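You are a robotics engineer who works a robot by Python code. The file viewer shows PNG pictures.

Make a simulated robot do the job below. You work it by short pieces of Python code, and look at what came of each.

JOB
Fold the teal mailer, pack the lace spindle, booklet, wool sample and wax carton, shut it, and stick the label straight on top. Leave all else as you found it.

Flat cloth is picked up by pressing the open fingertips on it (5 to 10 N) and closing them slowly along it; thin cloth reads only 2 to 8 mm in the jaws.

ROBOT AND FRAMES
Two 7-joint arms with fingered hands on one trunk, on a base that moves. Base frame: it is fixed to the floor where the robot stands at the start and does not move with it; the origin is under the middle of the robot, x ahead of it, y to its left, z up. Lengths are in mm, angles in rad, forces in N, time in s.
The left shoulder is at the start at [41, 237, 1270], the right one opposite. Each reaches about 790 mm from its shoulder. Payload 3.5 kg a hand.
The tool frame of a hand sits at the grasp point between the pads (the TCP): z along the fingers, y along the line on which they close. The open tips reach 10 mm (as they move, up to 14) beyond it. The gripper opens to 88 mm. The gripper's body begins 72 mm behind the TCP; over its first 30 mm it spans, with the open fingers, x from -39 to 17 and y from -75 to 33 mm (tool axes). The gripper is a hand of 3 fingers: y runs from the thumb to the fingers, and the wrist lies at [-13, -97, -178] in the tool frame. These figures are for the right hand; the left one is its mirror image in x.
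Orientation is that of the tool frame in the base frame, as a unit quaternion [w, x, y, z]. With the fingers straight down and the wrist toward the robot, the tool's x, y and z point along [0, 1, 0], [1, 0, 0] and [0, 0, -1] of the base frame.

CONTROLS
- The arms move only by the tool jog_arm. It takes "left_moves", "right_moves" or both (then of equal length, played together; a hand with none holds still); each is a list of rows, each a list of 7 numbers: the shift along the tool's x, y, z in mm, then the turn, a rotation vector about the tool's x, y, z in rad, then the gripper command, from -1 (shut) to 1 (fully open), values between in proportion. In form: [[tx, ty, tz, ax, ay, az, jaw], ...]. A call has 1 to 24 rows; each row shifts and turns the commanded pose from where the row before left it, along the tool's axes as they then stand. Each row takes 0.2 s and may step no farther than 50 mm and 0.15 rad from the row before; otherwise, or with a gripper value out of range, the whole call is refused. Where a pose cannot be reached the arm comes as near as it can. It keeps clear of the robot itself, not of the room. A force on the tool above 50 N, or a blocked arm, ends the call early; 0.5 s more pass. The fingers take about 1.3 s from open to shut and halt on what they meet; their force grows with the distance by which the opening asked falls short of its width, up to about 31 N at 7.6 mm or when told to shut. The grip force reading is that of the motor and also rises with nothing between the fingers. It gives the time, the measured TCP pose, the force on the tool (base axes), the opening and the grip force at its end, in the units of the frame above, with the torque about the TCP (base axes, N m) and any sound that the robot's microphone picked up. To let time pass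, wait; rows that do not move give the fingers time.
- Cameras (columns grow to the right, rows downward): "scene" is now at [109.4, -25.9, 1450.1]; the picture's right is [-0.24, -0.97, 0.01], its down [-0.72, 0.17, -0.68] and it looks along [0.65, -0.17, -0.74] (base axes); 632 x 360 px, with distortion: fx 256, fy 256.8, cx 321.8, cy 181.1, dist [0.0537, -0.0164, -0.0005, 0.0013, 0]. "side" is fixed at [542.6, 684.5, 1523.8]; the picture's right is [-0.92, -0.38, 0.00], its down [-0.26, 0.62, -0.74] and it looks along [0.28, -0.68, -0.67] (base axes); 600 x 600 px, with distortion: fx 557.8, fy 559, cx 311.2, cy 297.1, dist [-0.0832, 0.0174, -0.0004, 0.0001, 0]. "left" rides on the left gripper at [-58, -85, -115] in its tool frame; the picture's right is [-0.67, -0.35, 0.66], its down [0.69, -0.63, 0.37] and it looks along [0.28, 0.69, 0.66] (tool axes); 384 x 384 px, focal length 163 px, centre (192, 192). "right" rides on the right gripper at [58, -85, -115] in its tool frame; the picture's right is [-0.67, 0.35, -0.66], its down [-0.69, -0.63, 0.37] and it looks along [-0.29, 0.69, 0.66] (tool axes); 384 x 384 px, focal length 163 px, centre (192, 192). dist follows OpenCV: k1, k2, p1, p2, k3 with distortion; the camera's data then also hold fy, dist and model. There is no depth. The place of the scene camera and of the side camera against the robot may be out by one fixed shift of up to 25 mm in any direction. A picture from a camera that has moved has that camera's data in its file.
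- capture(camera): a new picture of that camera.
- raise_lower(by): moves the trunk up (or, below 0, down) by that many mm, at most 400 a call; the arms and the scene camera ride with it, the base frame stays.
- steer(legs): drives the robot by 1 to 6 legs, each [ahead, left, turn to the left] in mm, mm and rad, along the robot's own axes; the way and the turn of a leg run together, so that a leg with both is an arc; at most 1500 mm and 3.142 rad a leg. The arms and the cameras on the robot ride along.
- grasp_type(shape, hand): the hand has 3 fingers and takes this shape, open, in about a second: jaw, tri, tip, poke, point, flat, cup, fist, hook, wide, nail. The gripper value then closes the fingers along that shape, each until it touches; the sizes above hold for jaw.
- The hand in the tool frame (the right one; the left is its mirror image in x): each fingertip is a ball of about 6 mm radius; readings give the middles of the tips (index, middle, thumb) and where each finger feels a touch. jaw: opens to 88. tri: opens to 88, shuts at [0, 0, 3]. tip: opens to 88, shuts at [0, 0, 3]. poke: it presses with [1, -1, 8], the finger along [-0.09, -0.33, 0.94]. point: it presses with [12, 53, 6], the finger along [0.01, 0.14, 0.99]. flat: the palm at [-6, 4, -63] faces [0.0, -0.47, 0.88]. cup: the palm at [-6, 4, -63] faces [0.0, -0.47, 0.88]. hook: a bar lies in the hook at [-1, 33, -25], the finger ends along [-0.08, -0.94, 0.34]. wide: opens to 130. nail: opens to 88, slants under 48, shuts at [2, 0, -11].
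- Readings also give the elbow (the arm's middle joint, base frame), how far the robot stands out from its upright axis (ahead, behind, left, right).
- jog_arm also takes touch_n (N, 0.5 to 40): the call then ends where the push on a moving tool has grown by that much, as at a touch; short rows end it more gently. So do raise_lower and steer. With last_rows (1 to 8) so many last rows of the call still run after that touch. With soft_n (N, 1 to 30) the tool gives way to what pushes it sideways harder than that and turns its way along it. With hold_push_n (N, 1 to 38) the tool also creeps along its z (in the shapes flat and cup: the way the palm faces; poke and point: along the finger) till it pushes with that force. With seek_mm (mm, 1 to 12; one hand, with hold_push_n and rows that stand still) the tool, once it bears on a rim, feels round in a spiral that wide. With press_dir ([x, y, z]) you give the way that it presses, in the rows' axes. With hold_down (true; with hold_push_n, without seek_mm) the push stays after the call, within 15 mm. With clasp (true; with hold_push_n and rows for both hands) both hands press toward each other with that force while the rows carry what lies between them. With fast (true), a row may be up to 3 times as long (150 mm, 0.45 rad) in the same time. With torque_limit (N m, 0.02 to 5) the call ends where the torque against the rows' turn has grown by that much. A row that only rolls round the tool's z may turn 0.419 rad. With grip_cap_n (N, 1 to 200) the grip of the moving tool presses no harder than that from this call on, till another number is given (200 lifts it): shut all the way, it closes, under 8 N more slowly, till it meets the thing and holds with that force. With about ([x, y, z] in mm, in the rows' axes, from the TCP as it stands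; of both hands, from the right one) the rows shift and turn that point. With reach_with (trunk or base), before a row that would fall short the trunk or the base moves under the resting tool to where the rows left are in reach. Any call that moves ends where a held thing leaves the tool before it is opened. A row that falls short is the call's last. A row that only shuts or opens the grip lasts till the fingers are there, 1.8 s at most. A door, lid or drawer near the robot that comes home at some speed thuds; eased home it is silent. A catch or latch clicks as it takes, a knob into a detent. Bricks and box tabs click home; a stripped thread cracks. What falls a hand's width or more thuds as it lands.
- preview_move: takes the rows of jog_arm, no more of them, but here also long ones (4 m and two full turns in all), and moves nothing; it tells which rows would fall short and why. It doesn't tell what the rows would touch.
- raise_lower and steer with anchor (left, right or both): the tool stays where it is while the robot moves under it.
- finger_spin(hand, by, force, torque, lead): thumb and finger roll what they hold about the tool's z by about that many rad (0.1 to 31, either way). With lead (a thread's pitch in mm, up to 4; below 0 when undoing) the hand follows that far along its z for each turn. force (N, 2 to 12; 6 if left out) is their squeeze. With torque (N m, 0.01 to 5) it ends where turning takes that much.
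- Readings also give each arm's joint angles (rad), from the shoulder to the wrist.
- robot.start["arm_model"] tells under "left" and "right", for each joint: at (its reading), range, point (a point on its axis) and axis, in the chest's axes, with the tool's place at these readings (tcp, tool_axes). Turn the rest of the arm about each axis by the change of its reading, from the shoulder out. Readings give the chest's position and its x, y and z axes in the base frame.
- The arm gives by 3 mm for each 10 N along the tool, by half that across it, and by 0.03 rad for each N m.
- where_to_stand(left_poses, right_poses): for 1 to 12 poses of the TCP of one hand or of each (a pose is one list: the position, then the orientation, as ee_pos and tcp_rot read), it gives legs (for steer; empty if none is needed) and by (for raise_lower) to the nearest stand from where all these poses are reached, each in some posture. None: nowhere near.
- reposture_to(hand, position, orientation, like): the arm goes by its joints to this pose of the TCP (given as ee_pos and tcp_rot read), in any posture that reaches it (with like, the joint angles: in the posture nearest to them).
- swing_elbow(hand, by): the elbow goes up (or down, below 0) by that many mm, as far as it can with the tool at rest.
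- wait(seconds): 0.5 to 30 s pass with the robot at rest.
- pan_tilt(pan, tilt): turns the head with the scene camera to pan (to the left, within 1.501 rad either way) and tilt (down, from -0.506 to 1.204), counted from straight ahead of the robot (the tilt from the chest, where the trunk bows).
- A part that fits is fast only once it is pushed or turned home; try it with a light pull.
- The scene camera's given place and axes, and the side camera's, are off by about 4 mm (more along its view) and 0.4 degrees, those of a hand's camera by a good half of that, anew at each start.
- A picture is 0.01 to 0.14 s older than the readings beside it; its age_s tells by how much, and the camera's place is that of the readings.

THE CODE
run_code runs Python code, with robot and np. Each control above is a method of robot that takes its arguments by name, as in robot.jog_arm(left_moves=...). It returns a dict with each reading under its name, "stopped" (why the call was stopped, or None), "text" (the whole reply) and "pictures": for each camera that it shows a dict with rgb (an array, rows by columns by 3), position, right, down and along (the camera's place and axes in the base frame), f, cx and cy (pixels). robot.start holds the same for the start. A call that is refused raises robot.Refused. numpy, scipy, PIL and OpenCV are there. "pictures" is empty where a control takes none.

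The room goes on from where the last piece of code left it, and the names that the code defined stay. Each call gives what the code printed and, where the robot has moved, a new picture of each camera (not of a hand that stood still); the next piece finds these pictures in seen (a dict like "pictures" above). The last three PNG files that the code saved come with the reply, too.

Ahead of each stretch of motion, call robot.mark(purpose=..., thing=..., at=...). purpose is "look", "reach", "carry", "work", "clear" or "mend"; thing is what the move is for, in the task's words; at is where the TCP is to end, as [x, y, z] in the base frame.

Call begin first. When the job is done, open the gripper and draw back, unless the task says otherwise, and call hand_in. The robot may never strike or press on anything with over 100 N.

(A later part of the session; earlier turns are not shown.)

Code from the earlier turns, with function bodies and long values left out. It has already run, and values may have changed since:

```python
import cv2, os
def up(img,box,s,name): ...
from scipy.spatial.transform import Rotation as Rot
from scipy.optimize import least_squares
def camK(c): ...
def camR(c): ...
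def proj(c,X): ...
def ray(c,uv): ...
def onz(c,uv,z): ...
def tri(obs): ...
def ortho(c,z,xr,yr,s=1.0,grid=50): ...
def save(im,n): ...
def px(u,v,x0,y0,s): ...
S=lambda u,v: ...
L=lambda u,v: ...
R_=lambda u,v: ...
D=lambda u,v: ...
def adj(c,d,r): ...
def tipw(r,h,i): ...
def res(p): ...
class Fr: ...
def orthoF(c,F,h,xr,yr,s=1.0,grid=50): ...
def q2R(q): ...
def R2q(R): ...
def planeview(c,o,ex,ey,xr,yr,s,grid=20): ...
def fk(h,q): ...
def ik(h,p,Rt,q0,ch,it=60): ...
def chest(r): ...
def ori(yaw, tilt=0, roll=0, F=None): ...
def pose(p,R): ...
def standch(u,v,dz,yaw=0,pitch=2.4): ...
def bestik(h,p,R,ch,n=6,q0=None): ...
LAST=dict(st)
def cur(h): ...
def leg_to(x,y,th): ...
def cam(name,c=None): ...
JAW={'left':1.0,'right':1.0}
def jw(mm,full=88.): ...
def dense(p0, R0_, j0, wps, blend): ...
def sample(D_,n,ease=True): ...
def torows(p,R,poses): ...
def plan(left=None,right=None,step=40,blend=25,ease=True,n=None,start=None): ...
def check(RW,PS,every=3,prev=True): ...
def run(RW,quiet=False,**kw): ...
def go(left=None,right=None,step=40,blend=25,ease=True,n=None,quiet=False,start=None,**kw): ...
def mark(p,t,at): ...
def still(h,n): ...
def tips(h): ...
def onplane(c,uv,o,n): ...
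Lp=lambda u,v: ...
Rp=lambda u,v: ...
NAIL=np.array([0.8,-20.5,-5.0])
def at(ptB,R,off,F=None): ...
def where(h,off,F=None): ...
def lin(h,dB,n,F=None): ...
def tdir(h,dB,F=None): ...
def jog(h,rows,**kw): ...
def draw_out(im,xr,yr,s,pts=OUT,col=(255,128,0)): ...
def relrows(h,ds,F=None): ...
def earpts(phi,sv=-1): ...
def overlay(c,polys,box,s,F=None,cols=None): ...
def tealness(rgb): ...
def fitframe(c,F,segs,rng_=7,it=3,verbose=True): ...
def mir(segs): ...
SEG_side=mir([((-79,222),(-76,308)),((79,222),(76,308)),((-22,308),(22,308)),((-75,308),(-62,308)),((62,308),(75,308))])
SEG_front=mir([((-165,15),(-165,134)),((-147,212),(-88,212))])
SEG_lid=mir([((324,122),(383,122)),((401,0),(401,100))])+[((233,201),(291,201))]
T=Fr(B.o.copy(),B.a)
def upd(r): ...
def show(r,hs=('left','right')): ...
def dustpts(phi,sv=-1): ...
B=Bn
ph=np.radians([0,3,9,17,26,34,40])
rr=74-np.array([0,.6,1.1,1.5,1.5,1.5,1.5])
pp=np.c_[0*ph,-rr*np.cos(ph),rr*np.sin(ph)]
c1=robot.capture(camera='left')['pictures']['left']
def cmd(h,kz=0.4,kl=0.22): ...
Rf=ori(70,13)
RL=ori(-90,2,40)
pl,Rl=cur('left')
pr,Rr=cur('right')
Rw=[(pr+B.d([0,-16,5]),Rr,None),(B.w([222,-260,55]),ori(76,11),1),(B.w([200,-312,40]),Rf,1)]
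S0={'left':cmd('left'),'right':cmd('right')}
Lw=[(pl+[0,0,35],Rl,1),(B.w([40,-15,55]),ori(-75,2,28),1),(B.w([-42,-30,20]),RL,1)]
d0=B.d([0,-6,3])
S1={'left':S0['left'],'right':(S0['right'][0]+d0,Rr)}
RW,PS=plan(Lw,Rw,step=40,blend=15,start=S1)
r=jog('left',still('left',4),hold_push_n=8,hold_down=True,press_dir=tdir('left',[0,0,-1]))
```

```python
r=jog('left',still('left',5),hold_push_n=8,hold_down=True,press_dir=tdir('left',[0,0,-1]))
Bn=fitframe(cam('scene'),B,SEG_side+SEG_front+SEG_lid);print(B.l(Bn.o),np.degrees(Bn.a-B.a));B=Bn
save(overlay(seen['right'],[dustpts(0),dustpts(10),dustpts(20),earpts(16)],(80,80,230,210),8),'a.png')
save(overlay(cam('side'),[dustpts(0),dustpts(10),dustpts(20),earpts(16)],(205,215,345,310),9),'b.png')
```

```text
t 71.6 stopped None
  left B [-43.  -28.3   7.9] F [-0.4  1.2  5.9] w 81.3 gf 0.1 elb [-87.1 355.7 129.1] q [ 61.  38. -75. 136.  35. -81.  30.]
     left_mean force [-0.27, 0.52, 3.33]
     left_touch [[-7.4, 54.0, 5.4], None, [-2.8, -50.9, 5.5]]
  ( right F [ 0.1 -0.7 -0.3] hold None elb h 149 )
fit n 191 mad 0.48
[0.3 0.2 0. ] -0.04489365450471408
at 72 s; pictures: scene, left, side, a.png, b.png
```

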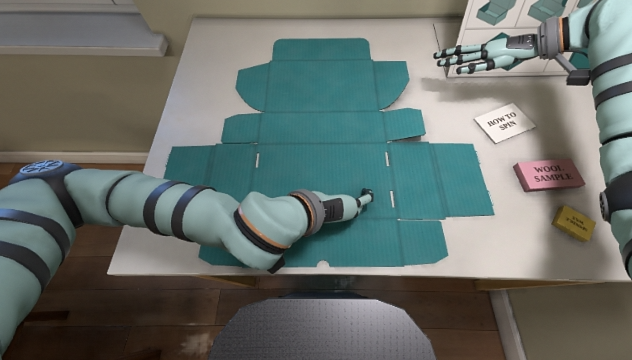

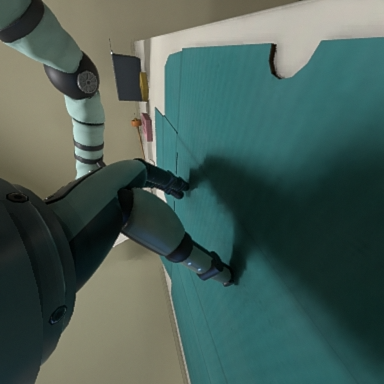

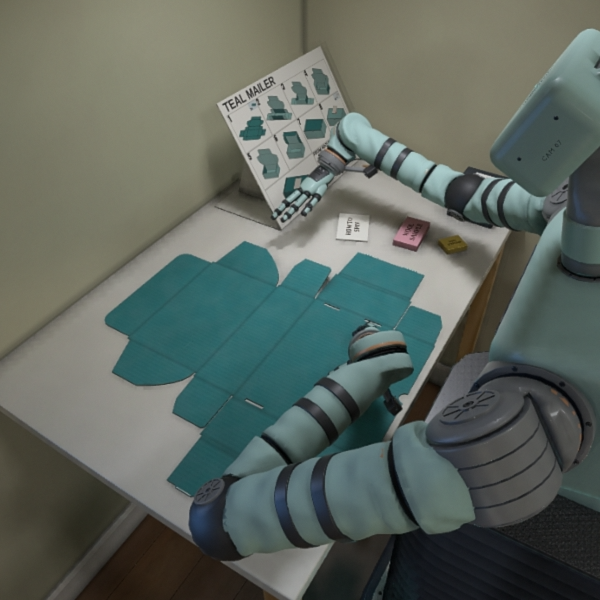

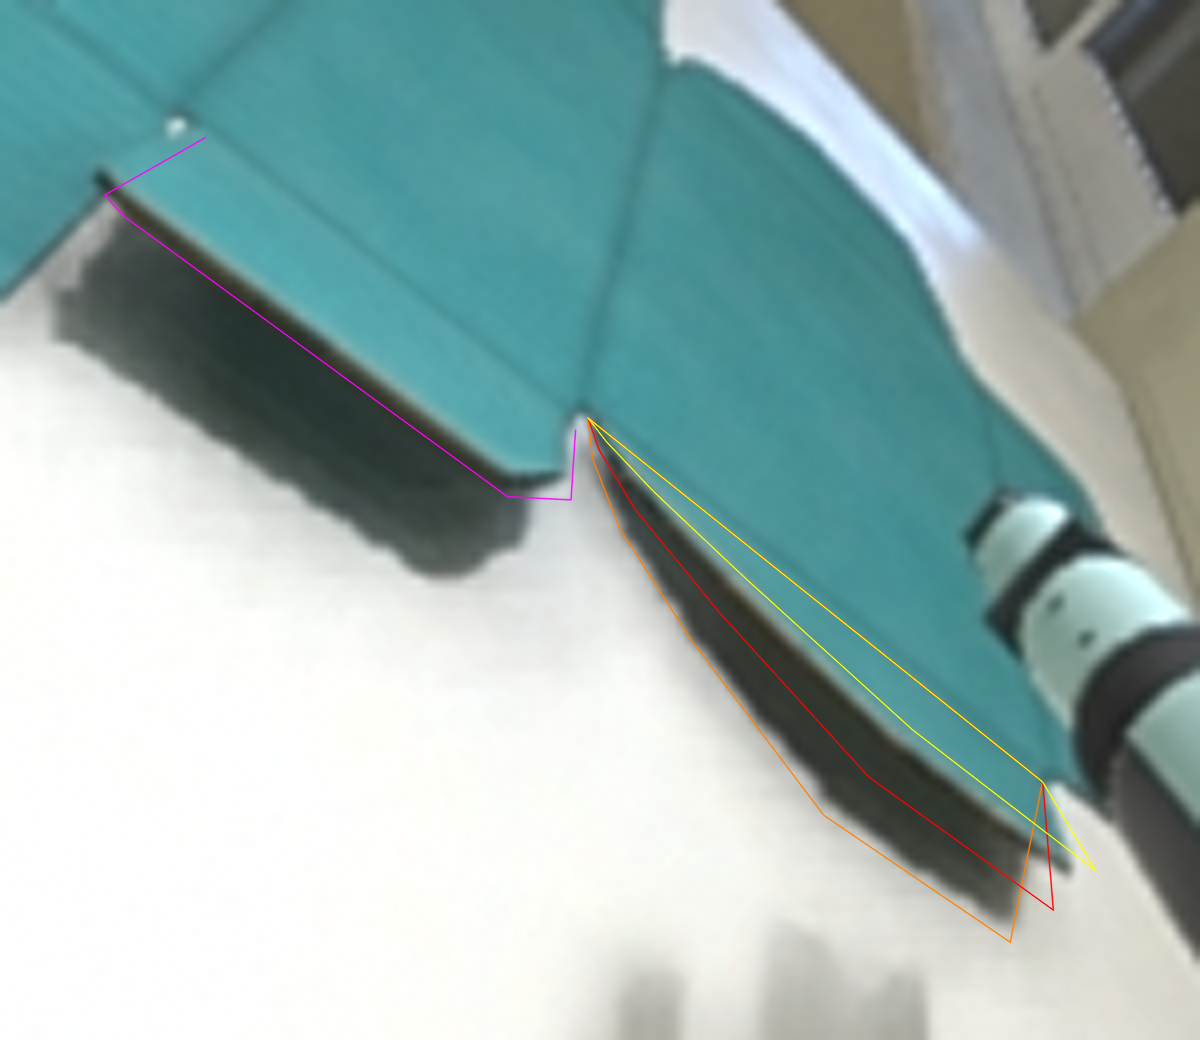

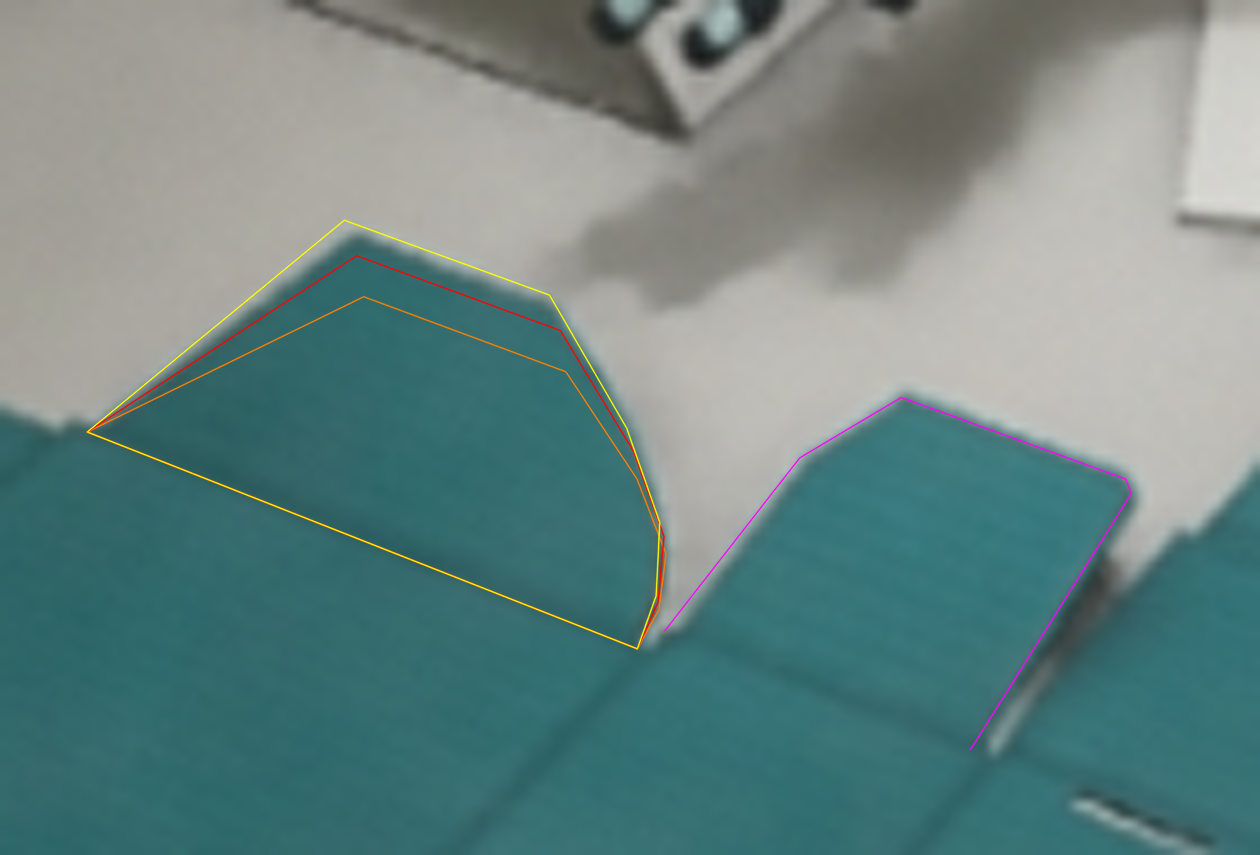

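```python
def hingeT(p,ax,deg):
    R=Rot.from_rotvec(np.array(ax,float)*np.radians(deg)).as_matrix();p=np.array(p,float);M=np.eye(4);M[:3,:3]=R;M[:3,3]=p-R@p;return M
ANG=dict(front=0,back=0,lid=0,tuck=0,dustR=16,dustL=0,earBR=17,earBL=0,earFR=0,earFL=0,sideR=0,sideL=0,innR=0,innL=0)
def boxmodel(**kw):
    a=dict(ANG);a.update(kw);hz=-0.5;out={}
    def put(n,M,pl):
        pl=np.array(pl,float);out[n]=(np.c_[pl,np.full(len(pl),hz),np.ones(len(pl))]@M.T)[:,:3]
    put('base',np.eye(4),[(-82,-138),(82,-138),(82,138),(-82,138),(-82,-138)])
    Mf=hingeT([-82,0,hz],[0,1,0],a['front']);put('front',Mf,[(-82,-134.5),(-165,-134.5),(-165,134.5),(-82,134.5),(-82,-134.5)])
    Mb=hingeT([82,0,hz],[0,-1,0],a['back']);put('back',Mb,[(82,-134.5),(165,-134.5),(165,134.5),(82,134.5),(82,-134.5)])
    Ml=Mb@hingeT([165,0,hz],[0,-1,0],a['lid']);put('lid',Ml,[(165,-126.5),(324,-126.5),(324,126.5),(165,126.5),(165,-126.5)])
    Mt=Ml@hingeT([324,0,hz],[0,-1,0],a['tuck']);put('tuck',Mt,[(324,-122),(383,-122),(396,-116),(401,-103),(401,103),(396,116),(383,122),(324,122),(324,-122)])
    for s_,S_ in((-1,'R'),(1,'L')):
        e=[(85,0),(85,74.5),(88,77.5),(146,77.5),(159,53.5),(163,0),(85,0)]
        put('earB'+S_,Mb@hingeT([0,s_*134.5,hz],[s_,0,0],a['earB'+S_]),[(u,s_*(134.5+w)) for u,w in e])
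        put('earF'+S_,Mf@hingeT([0,s_*134.5,hz],[s_,0,0],a['earF'+S_]),[(-u,s_*(134.5+w)) for u,w in e])
        e=[(166,0),(168,13.5),(175,30.5),(195,51),(233,74.5),(291,74.5),(317,0),(166,0)]
        put('dust'+S_,Ml@hingeT([0,s_*126.5,hz],[s_,0,0],a['dust'+S_]),[(u,s_*(126.5+w)) for u,w in e])
        Ms=hingeT([0,s_*138,hz],[s_,0,0],a['side'+S_]);put('side'+S_,Ms,[(-83,s_*138),(-83,s_*221),(83,s_*221),(83,s_*138),(-83,s_*138)])
        M1=Ms@hingeT([0,s_*221,hz],[s_,0,0],a['inn'+S_]/2);M2=M1@hingeT([0,s_*228,hz],[s_,0,0],a['inn'+S_]/2)
        put('inn'+S_,M2,[(-79,s_*228),(-76,s_*308),(76,s_*308),(79,s_*228),(-79,s_*228)])
    return out
def ptpoly(X,pl):
    o=pl[0];n=np.cross(pl[1]-o,pl[-2]-o);n/=np.linalg.norm(n);e1=(pl[1]-o)/np.linalg.norm(pl[1]-o);e2=np.cross(n,e1)
    P2=np.c_[(pl-o)@e1,(pl-o)@e2].astype(np.float32);X=np.atleast_2d(X)
    d=np.array([max(0,-cv2.pointPolygonTest(P2,(float((x-o)@e1),float((x-o)@e2)),True)) for x in X])
    return np.hypot(d,(X-o)@n)
def caps(a,b,r0,r1,n=6): return [(np.array(a,float)+(np.array(b,float)-a)*t,r0+(r1-r0)*t) for t in np.linspace(0,1,n)]
BODY={'palm':caps([-4,18,-70],[-10,-35,-95],16,24),'wrist':caps([-12,-55,-115],[-13,-97,-178],38,50),'cam':caps([25,-72,-125],[62,-92,-120],10,22,4)}
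HAND={'flat':dict(BODY,index=caps([10.4,78.8,-18.6],[8,16,-70],6.5,9),middle=caps([-8.9,85.6,-13.8],[-13,20,-66],6.5,9),thumb=caps([40.9,43.2,-38.1],[18,-30,-80],6.5,16))}
def clear(h,shape,p,R,model,F=None,skip=()):
    F=F or B;out={}
    for part,sp in (HAND[shape] if isinstance(shape,str) else shape).items():
        if part in skip: continue
        X=np.array([s_[0] for s_ in sp]);rad=np.array([s_[1] for s_ in sp])
        if h=='left': X=X*[-1,1,1]
        X=F.l(p+X@R.T);best=((X[:,2]+2-rad).min(),'table')
        for n,pl in model.items():
            if pl[:,2].max()<1: continue
            d=(ptpoly(X,pl)-rad-1.3).min()
            if d<best[0]: best=(d,n)
        out[part]='%.0f %s'%best
    return out
IT=np.array([10.4,78.8,-18.6])
def lidpt(th,rho=147,v=-154,n=6.5):
    a=np.radians(th);return np.array([82+rho*np.cos(a)-n*np.sin(a),v,-0.7+rho*np.sin(a)+n*np.cos(a)])
Rf=ori(72,13,-5)
for th in(0,15,30,45,60,90,120):
    p=at(lidpt(th),Rf,IT);print(th,clear('right','flat',p,Rf,boxmodel(back=th,dustR=30)))
Rw=[(at([222,-222,10],Rf,IT),Rf,1),(at([224,-205,6],Rf,IT),Rf,1)]
RW,PS=plan(right=Rw+[(at(lidpt(th),Rf,IT),Rf,1) for th in range(0,121,10)],step=30,blend=8);check(RW,PS,3)
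```

```text
0 {'palm': '20 dustR', 'wrist': '35 table', 'cam': '41 table', 'index': '0 dustR', 'middle': '-0 table', 'thumb': '9 dustR'}
15 {'palm': '18 dustR', 'wrist': '73 table', 'cam': '79 table', 'index': '-1 dustR', 'middle': '5 dustR', 'thumb': '4 dustR'}
30 {'palm': '17 dustR', 'wrist': '81 dustR', 'cam': '114 table', 'index': '-2 dustR', 'middle': '8 dustR', 'thumb': '3 dustR'}
45 {'palm': '17 dustR', 'wrist': '80 dustR', 'cam': '126 dustR', 'index': '-2 dustR', 'middle': '12 dustR', 'thumb': '5 dustR'}
60 {'palm': '17 dustR', 'wrist': '77 dustR', 'cam': '125 dustR', 'index': '-0 dustR', 'middle': '16 dustR', 'thumb': '7 dustR'}
90 {'palm': '22 dustR', 'wrist': '74 dustR', 'cam': '115 dustR', 'index': '0 dustR', 'middle': '18 dustR', 'thumb': '4 dustR'}
120 {'palm': '35 dustR', 'wrist': '80 dustR', 'cam': '112 dustR', 'index': '0 dustR', 'middle': '15 dustR', 'thumb': '-3 dustR'}
right 2 tcp [ 212.9 -290.3  -25.6] err 0 q [ 53.  36.  -2.  51. 111. -97. -52.] elb [-112.8 -372.6  124.7] wr [ 170.9 -418.1  126.4]
right 5 tcp [ 216.6 -227.2   -8.1] err 0 q [ 53.  33.  -6.  61. 106. -93. -43.] elb [-111.3 -356.6  114.1] wr [ 174.5 -355.   143.9]
right 8 tcp [ 178.  -227.2   66.4] err 0 q [ 49.  41.  -6.  81. 113. -98. -26.] elb [-131.6 -394.8  121.6] wr [ 135.9 -354.9  218.4]
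right 11 tcp [ 105.  -227.2  107.4] err 0 q [ 40.  49.  -3. 102. 119. -98. -12.] elb [-175.9 -438.7  123.3] wr [  62.9 -354.9  259.4]
right 14 tcp [  21.3 -227.2  102. ] err 0 q [ 25.  53.   5. 121. 120. -95.  -7.] elb [-243.1 -467.   110.8] wr [ -20.8 -354.9  254.1]
right 16 tcp [  -6.7 -227.2   88.5] err 0 q [ 19.  52.   7. 126. 118. -94.  -8.] elb [-272.2 -469.2  100.7] wr [ -48.9 -354.9  240.8]
every row is in reach
right fingertips at the last pose, as now bent (base frame): [[769.0, -66.0, 927.0], [791.0, -66.0, 930.0], [731.0, -87.0, 939.0]]
at 72 s; pictures: scene, side
```

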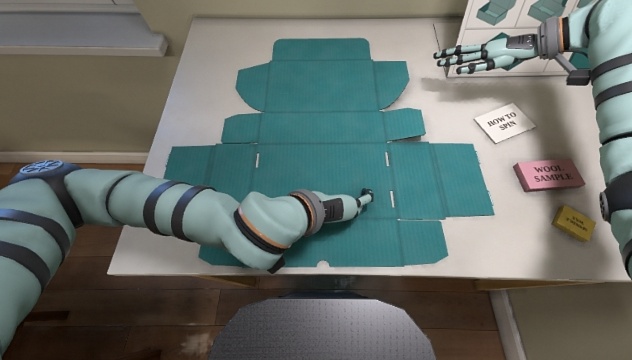

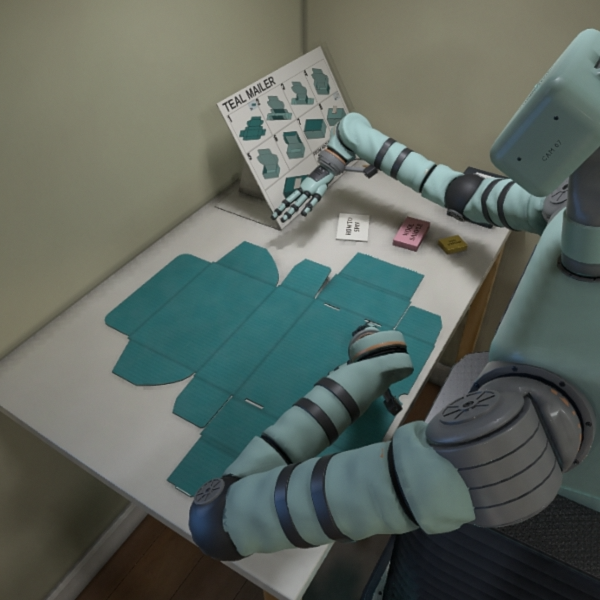

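```python
mark('reach','teal mailer: fingers under the right dust flap',at(lidpt(0),Rf,IT))
r=go(right=[(at([219,-226,14],Rf,IT),Rf,1),(at([222,-212,7],Rf,IT),Rf,1)],step=25,blend=6)
print(tips('right'))
t_=tips('right')[:2,2].min()
dz=5.6-t_
r=jog('right',relrows('right',[[0,4,dz]]+[[1,10,0]]*5+[[0,4,0]]),touch_n=6)
print(tips('right'))
save(overlay(cam('side'),[dustpts(16),dustpts(30)],(205,195,345,310),8),'b.png')
```

```text
t 73.0 stopped None
  ( left F [1.3 1.3 9.9] hold 8 elb h 128 )
  right B [ 213.8 -284.9  -26.2] F [0.7 0.2 0.9] w 0.3 gf 0.1 elb [-114.3 -371.5  120.4] q [ 52.  36.  -3.  54. 110. -96. -51.]
[[ 223.6 -211.8    8.8]
 [ 244.6 -208.6   11.4]
 [ 189.2 -237.3   20.9]]
t 76.0 stopped None
  ( left F [-1.1 -1.9  9. ] hold 8 elb h 128 )
  right B [ 216.6 -225.8  -28.7] F [ 1.5 -0.8  0.2] w 0.3 gf 0.1 elb [-116.  -355.9  105.4] q [ 52.  32.  -6.  59. 105. -91. -46.]
     right_touch [None, [-8.1, 66.0, -48.5], None]
[[ 228.2 -153.1    5.7]
 [ 248.9 -149.     7.6]
 [ 192.2 -178.3   18.5]]
at 76 s; pictures: scene, right, left, side, b.png
```

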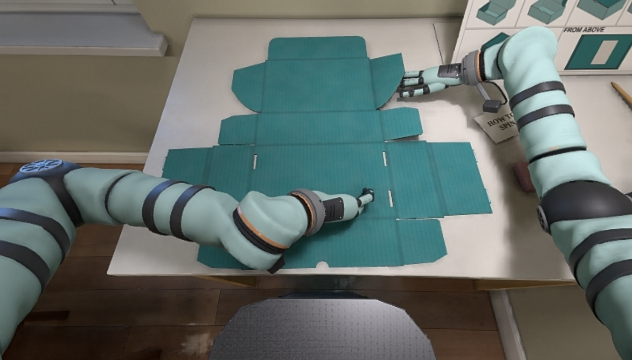

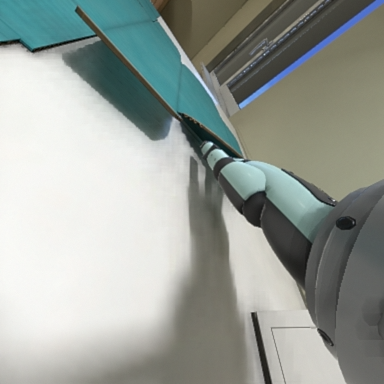

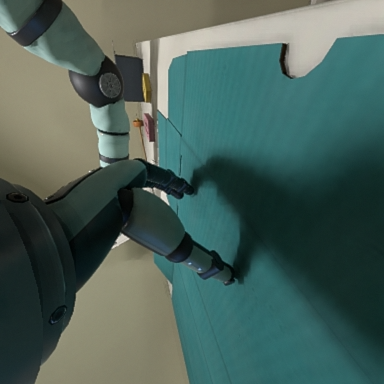

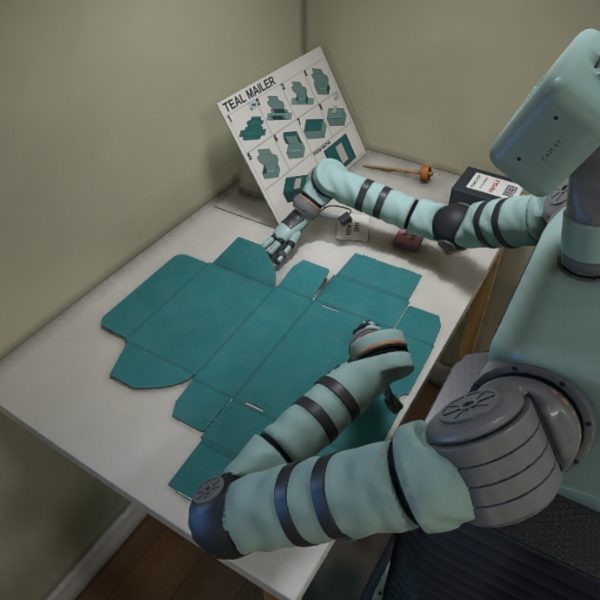

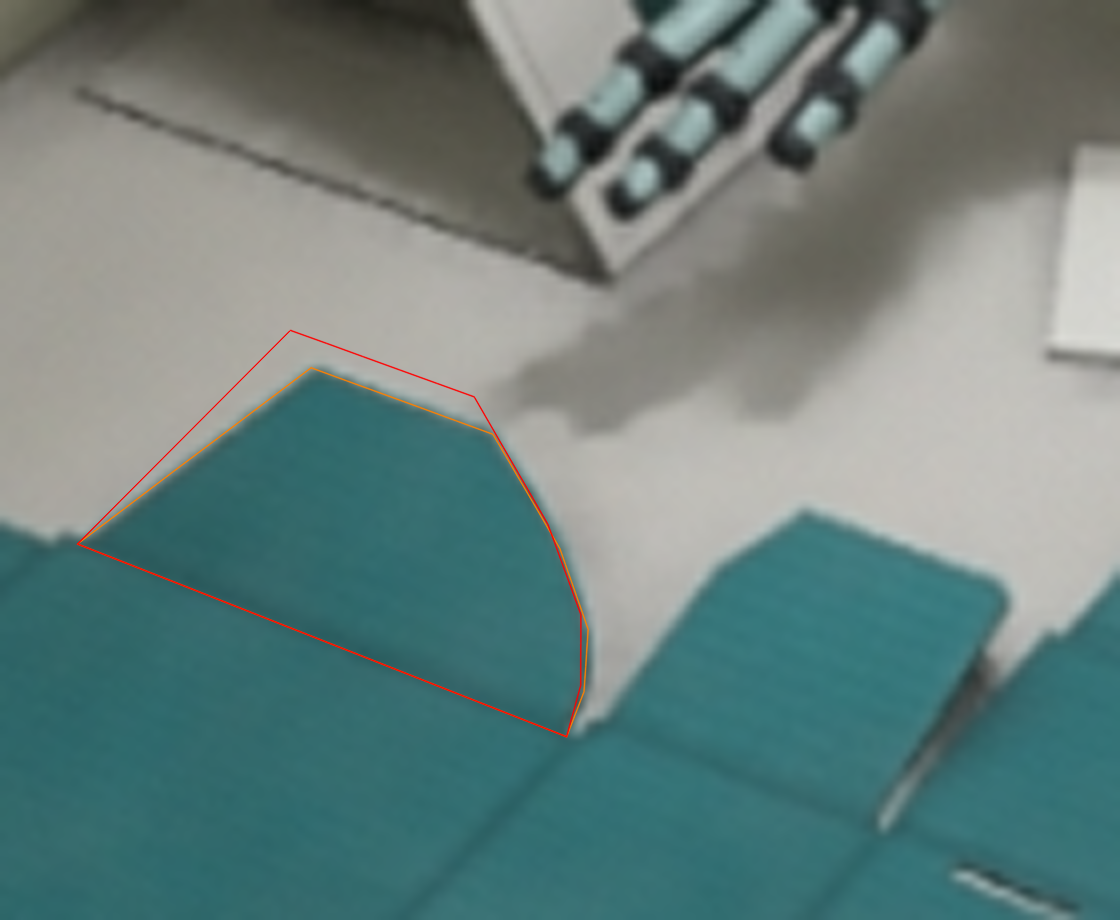

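```python
def snap(n): return cam(n,robot.capture(camera=n)['pictures'][n])
Bn=fitframe(cam('scene'),B,SEG_side+SEG_front+SEG_lid,rng_=12,it=2);Bn=fitframe(cam('scene'),Bn,SEG_side+SEG_front+SEG_lid);print(B.l(Bn.o),np.degrees(Bn.a-B.a));B=Bn
print(T.l(B.o),np.degrees(B.a-T.a));print(tips('right'))
def showbox(c,box,s,names=None,**kw):
    m=boxmodel(**kw);return overlay(c,[m[k] for k in (names or m)],box,s,cols=[(255,128,0)]*20)
save(showbox(cam('side'),(90,195,450,540),3,dustR=25),'a.png')
save(showbox(cam('scene'),(150,20,510,280),4,dustR=25),'b.png')
```

```text
fit n 191 mad 1.89
fit n 156 mad 0.66
[-1.4  3.6  0. ] 0.927336716327849
[-1.6  6.2  0. ] 1.816099449270146
[[ 227.  -160.4    5.7]
 [ 247.9 -156.7    7.6]
 [ 190.6 -185.    18.5]]
at 76 s; pictures: a.png, b.png
```

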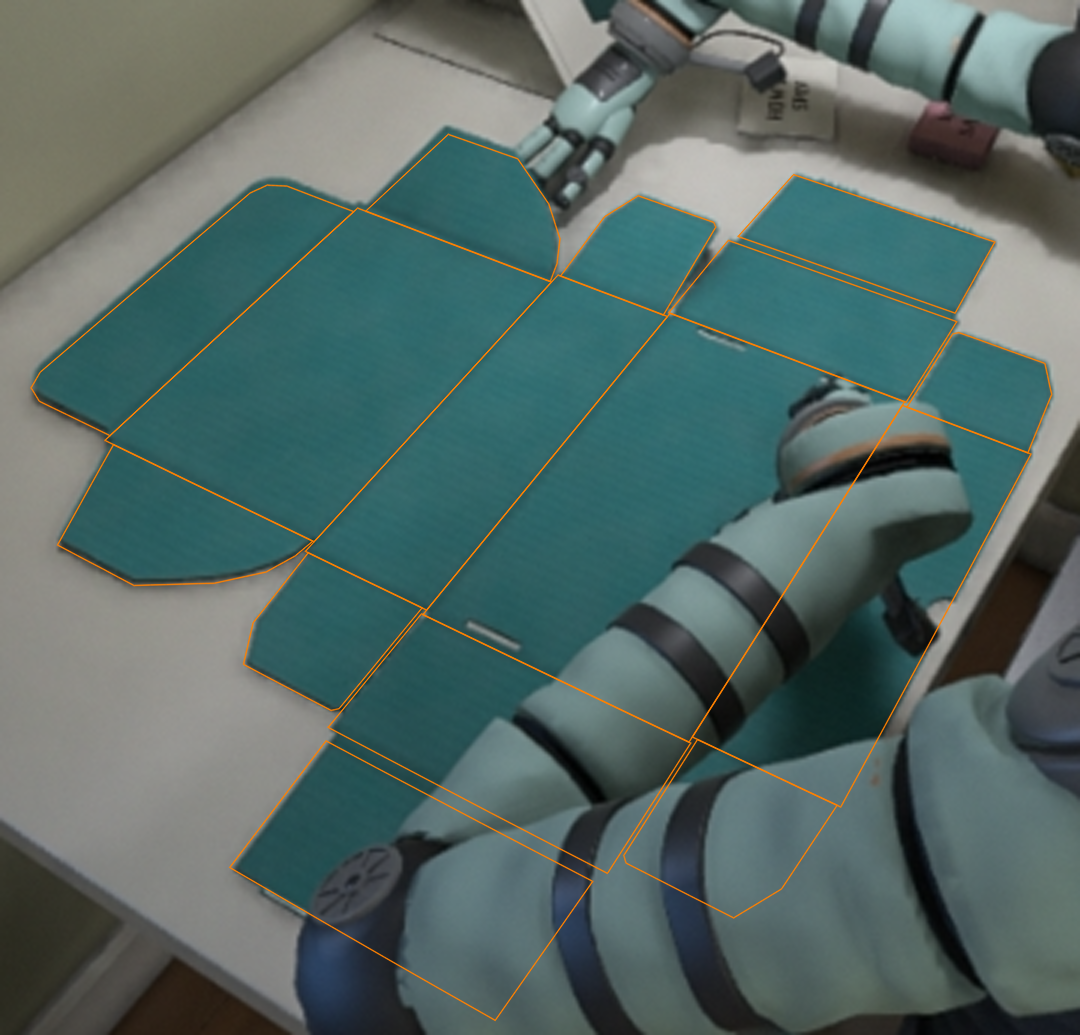

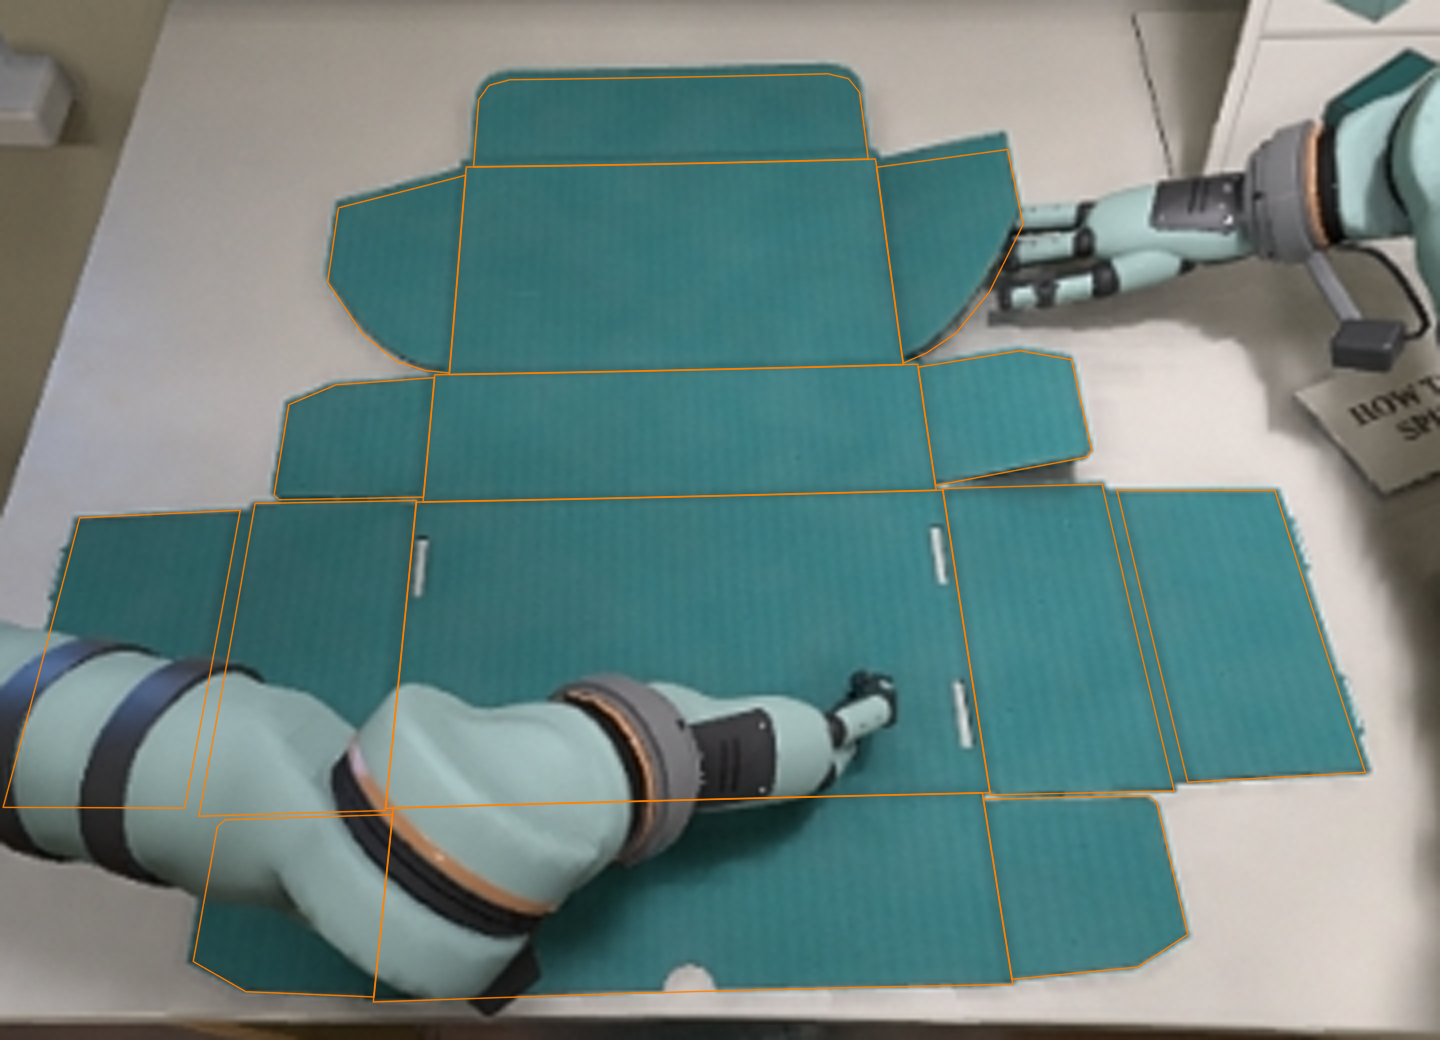

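```python
Rf=ori(72,13,-5)
mark('work','teal mailer: fold the back wall up',at(lidpt(100),Rf,IT))
Rw=[(at(lidpt(th,146,max(-160+th/4,-160) if th<20 else -155),Rf,IT),Rf,1) for th in range(5,101,5)]
r=go(right=Rw,step=24,blend=0)
r=upd(robot.wait(seconds=0.5));show(r,['right']);print(tips('right'))
cs,cd=snap('scene'),snap('side')
save(showbox(cd,(190,130,450,500),3,dustR=28,back=98,lid=5),'a.png')
save(showbox(cs,(150,20,560,300),3,dustR=28,back=98,lid=5),'b.png')
```

```text
t 79.3 stopped None
  ( left F [-1.3  2.2  7.1] hold 8 elb h 133 )
  right B [  40.  -226.6  104.5] F [ 2.8 -3.1 -0.3] w 80.5 gf 0.1 elb [-230.6 -461.8  117.9] q [ 30.  53.   1. 118. 119. -94.  -8.]
     right_touch [[13.9, 86.6, -20.9], None, None]
t 79.9 stopped None
  ( left F [-1.3  2.9  6.1] hold 8 elb h 133 )
  right B [  39.8 -226.5  104.7] F [ 2.2 -2.5 -0.5] w 80.5 gf 0.0 elb [-231.9 -462.8  119.7] q [ 30.  53.   1. 118. 119. -94.  -9.]
     right_mean force [2.39, -1.97, -0.58]
     right_touch [[14.9, 87.2, -19.3], None, None]
[[  49.1 -152.6  142. ]
 [  71.  -149.4  142.4]
 [  14.9 -178.8  151.5]]
at 80 s; pictures: scene, right, side, a.png, b.png
```

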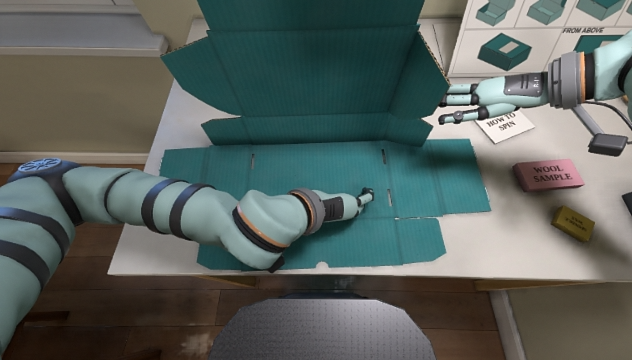

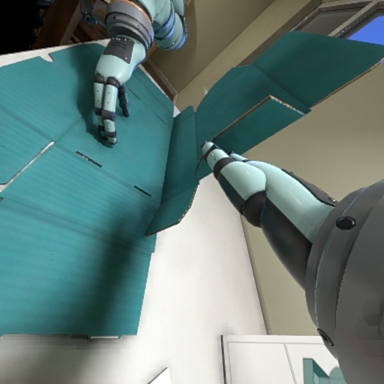

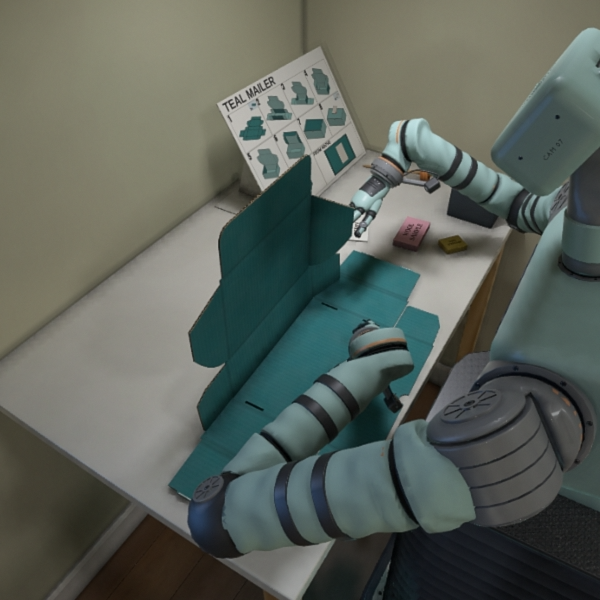

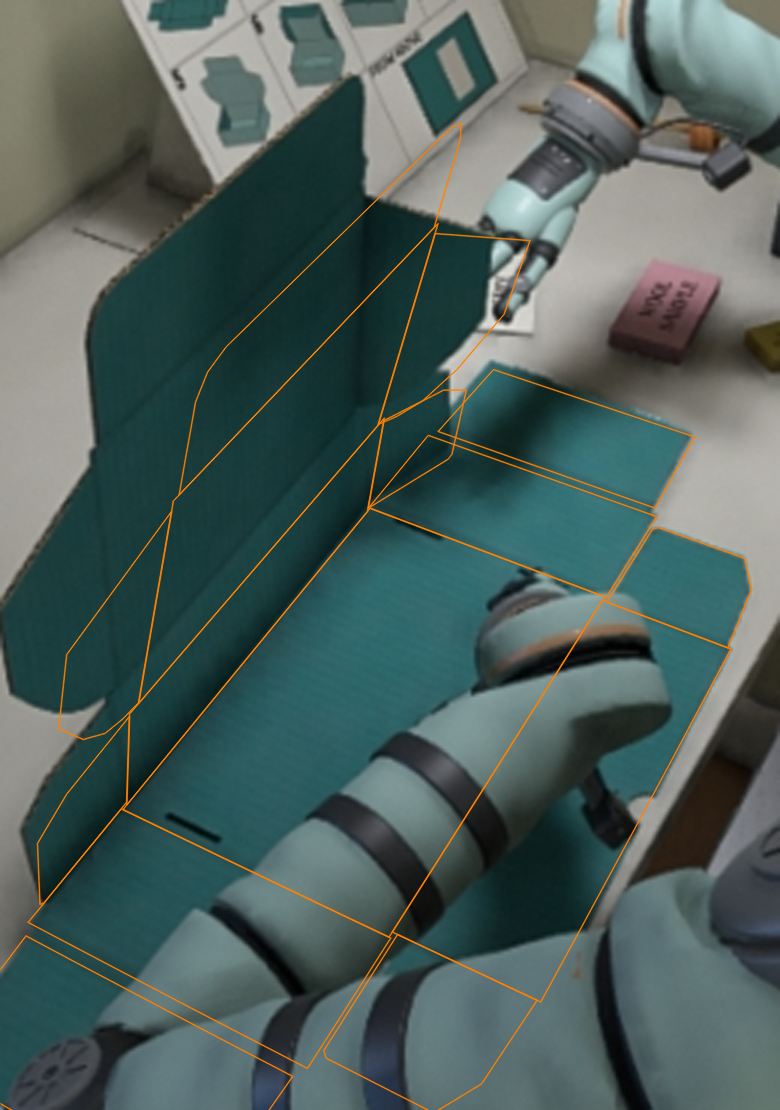

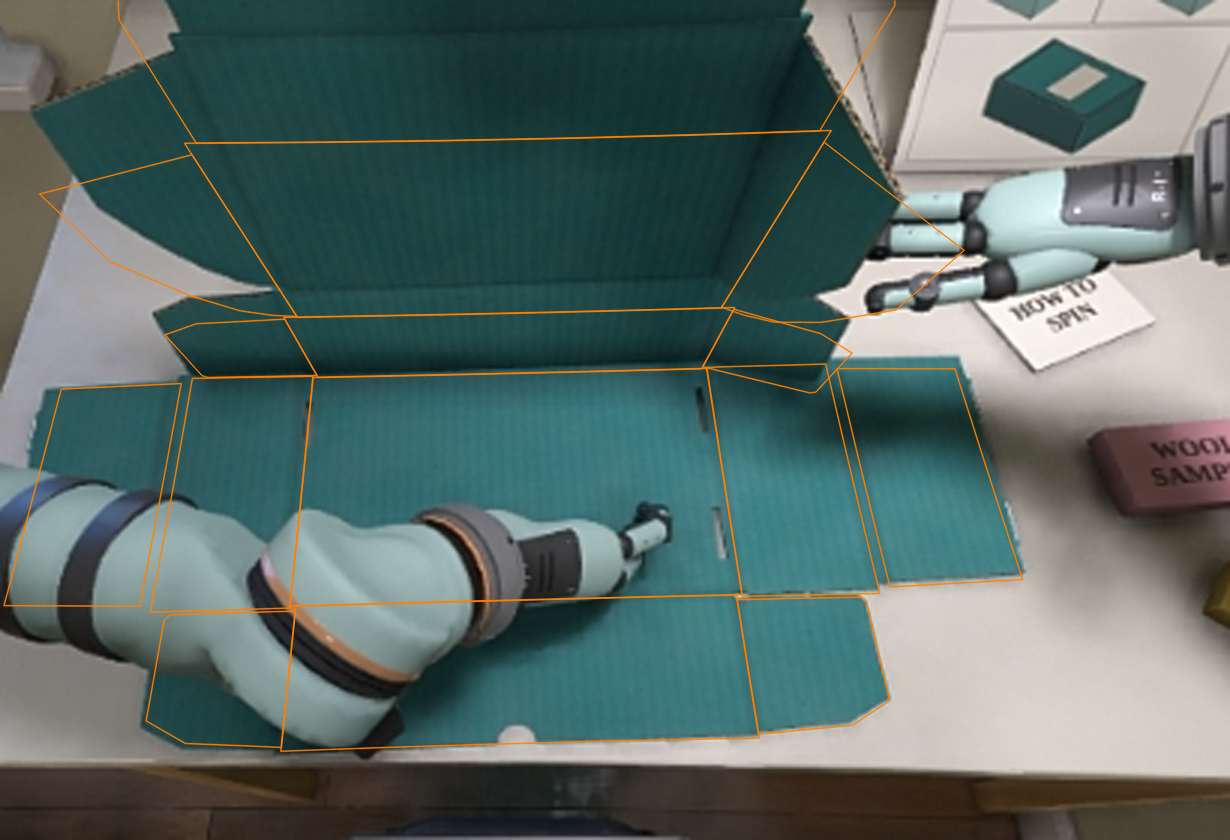

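```python
def panelT(a):
    hz=-0.5;Tt={'base':np.eye(4)}
    Tt['front']=hingeT([-82,0,hz],[0,1,0],a['front']);Tt['back']=hingeT([82,0,hz],[0,-1,0],a['back'])
    Tt['lid']=Tt['back']@hingeT([165,0,hz],[0,-1,0],a['lid']);Tt['tuck']=Tt['lid']@hingeT([324,0,hz],[0,-1,0],a['tuck'])
    for s_,S_ in((-1,'R'),(1,'L')):
        Tt['earB'+S_]=Tt['back']@hingeT([0,s_*134.5,hz],[s_,0,0],a['earB'+S_]);Tt['earF'+S_]=Tt['front']@hingeT([0,s_*134.5,hz],[s_,0,0],a['earF'+S_])
        Tt['dust'+S_]=Tt['lid']@hingeT([0,s_*126.5,hz],[s_,0,0],a['dust'+S_]);Tt['side'+S_]=hingeT([0,s_*138,hz],[s_,0,0],a['side'+S_])
        Tt['inn'+S_]=Tt['side'+S_]@hingeT([0,s_*221,hz],[s_,0,0],a['inn'+S_]/2)@hingeT([0,s_*228,hz],[s_,0,0],a['inn'+S_]/2)
    return Tt
def baseT(a):
    M=np.eye(4);M[:3,:3]=Rot.from_euler('zyx',[a.get('yaw',0),-a.get('pitch',0),a.get('roll',0)],degrees=True).as_matrix()
    piv=np.array([-82,0,0.]);M[:3,3]=piv-M[:3,:3]@piv+[a.get('du',0),a.get('dv',0),a.get('dh',0)];return M
def ppt(a,panel,uv): return (baseT(a)@panelT(a)[panel]@np.r_[uv,0,1])[:3]
def fitbox(obs,free,**kw):
    a=dict(ANG);a.update(kw)
    def f(x):
        a.update(zip(free,x));Tt=panelT(a);M=baseT(a)
        return np.concatenate([proj(c,B.w((M@Tt[pn]@np.r_[uv,0,1])[:3]))[0]-np.array(q) for c,pn,uv,q in obs])
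    s=least_squares(f,[a.get(k,0.) for k in free],loss='soft_l1');e=f(s.x).reshape(-1,2)
    print({k:round(float(v),1) for k,v in zip(free,s.x)},'res',np.round(np.linalg.norm(e,axis=1),1));return a
def showbox(c,box,s,names=None,a=None,**kw):
    a=dict(a or ANG);a.update(kw);m=boxmodel(**a);M=baseT(a)
    return overlay(c,[m[k]@M[:3,:3].T+M[:3,3] for k in (names or m)],box,s,cols=[(255,128,0)]*20)
Dd=lambda u,v:px(u,v,190,130,3);Sc=lambda u,v:px(u,v,150,20,3)
obs=[(cd,'lid',(324,-126.5),Dd(366,197)),(cd,'lid',(324,126.5),Dd(91,451)),(cd,'dustL',(291,201),Dd(0,605)),(cd,'dustL',(233,201),Dd(12,693)),(cd,'dustR',(291,-201),Dd(492,232)),(cd,'earBL',(146,212),Dd(22,832)),
(cs,'lid',(324,126.5),Sc(170,34)),(cs,'lid',(324,-126.5),Sc(811,14)),(cs,'dustL',(291,201),Sc(32,108)),(cs,'dustL',(233,201),Sc(98,207)),(cs,'dustR',(291,-201),Sc(903,197)),(cs,'earBL',(146,212),Sc(153,314)),(cs,'earBR',(146,-212),Sc(850,320)),
(cs,'innR',(76,-308),Sc(958,357)),(cs,'innR',(-76,-308),Sc(1024,575)),(cs,'innL',(76,308),Sc(45,390)),(cd,'innR',(76,-308),Dd(490,361)),(cd,'innR',(-76,-308),Dd(694,432)),(cs,'earFR',(-147,-212),Sc(890,697)),(cs,'earFL',(-147,212),Sc(141,724)),(cs,'back',(165,130),Sc(275,291))]
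a=fitbox(obs,['du','dv','yaw','pitch','back','lid','dustR','earBR','sideR','sideL','front'],back=85,dustR=55)
save(showbox(cd,(170,130,450,500),3,a=a),'a.png')
save(showbox(cs,(150,0,560,300),3,a=a),'b.png')
```

```text
{'du': -1.9, 'dv': 1.4, 'yaw': 0.8, 'pitch': 3.7, 'back': 84.3, 'lid': 3.7, 'dustR': 60.0, 'earBR': 15.6, 'sideR': 0.6, 'sideL': -0.3, 'front': 6.4} res [5.8 1.  2.4 1.5 0.7 0.8 1.2 1.4 1.3 0.5 1.5 0.8 0.7 0.5 0.9 0.2 1.4 1.1 0.8 2.1 2. ]
at 80 s; pictures: a.png, b.png
```

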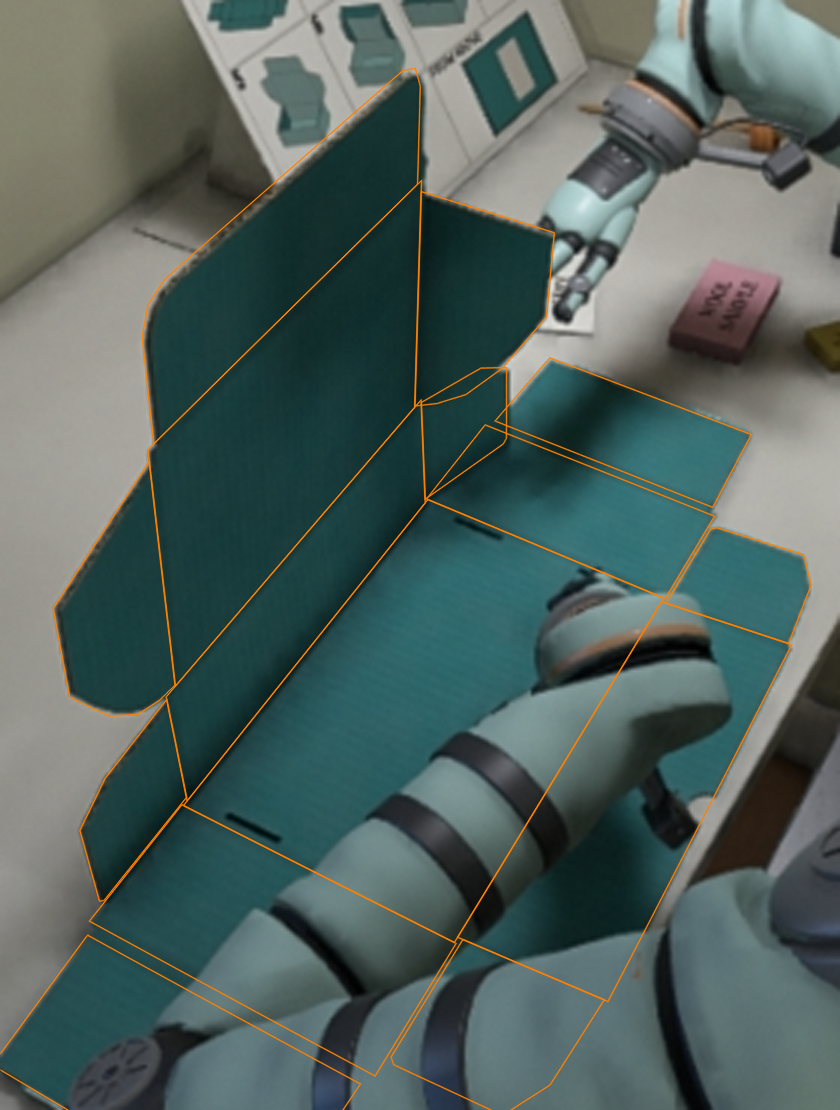

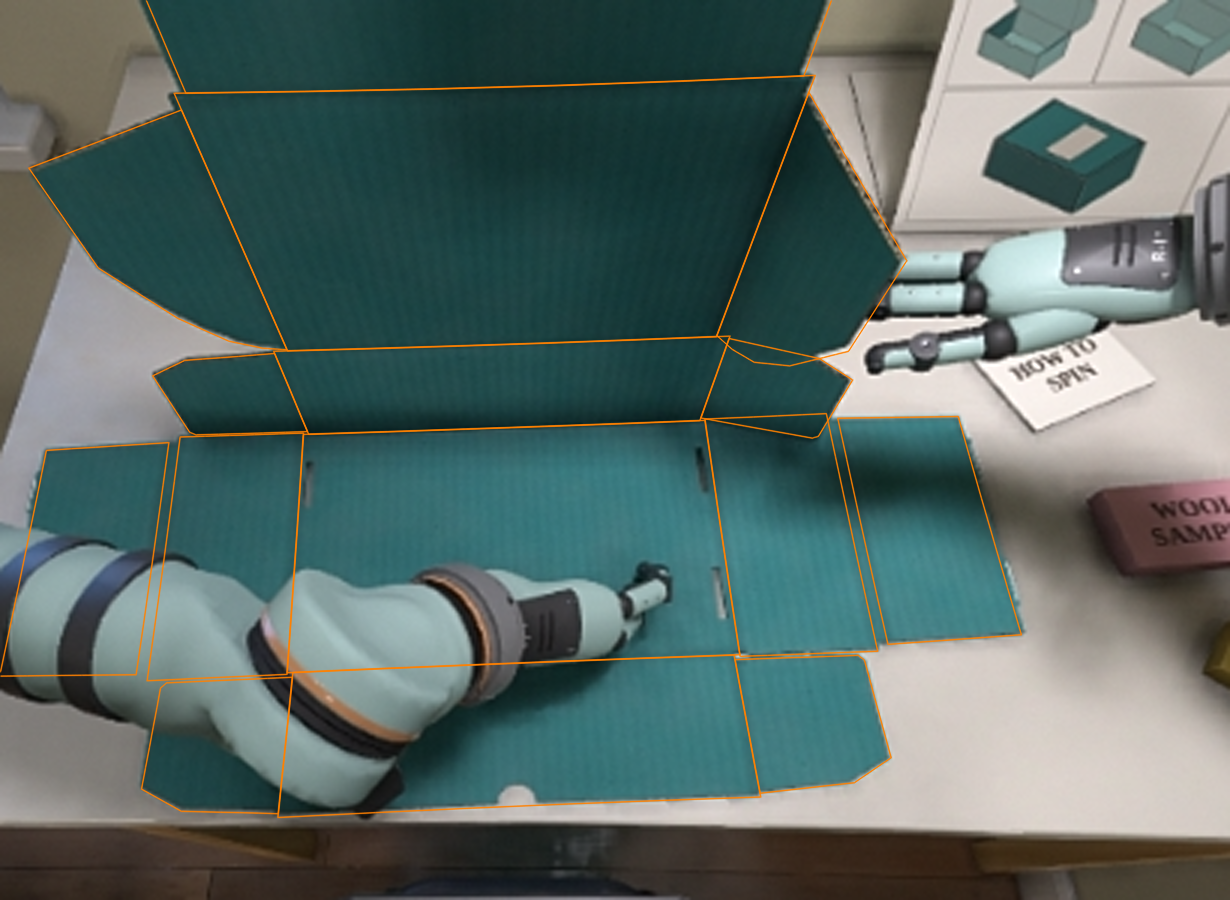

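```python
B=Fr(B.w([-1.9,2.5,0]),B.a+np.radians(0.8))
Rf=ori(75,13,-3)
mark('reach','teal mailer: behind the lid',at(lidpt(50,140,-178,0),Rf,IT))
r=go(right=[(at(lidpt(88,143,-172,6),Rf,IT),Rf,1),(at(lidpt(70,141,-180,3),Rf,IT),Rf,1),(at(lidpt(55,140,-180,0),Rf,IT),Rf,1)],step=22,blend=8)
print(tips('right'))
cs,cd=snap('scene'),snap('side')
save(showbox(cd,(130,130,450,500),3,back=55,dustR=36,names=['base','back','lid','dustR','dustL','earBL']),'a.png')
save(showbox(cs,(150,0,560,300),3,back=55,dustR=36,names=['base','back','lid','dustR','dustL','earBL']),'b.png')
```

```text
t 82.5 stopped None
  ( left F [-0.1 -0.   6.7] hold 8 elb h 128 )
  right B [ 154.8 -254.2   78.9] F [ 0.6 -0.2 -0.3] w 0.0 gf 0.1 elb [-145.5 -419.   137.6] q [  50.   46.   -8.   81.  123. -103.  -26.]
     right_touch [[14.0, 83.1, -26.1], None, None]
[[ 162.4 -179.1  116.3]
 [ 182.8 -175.5  115.9]
 [ 129.  -208.4  127.2]]
at 83 s; pictures: scene, right, side, a.png, b.png
```

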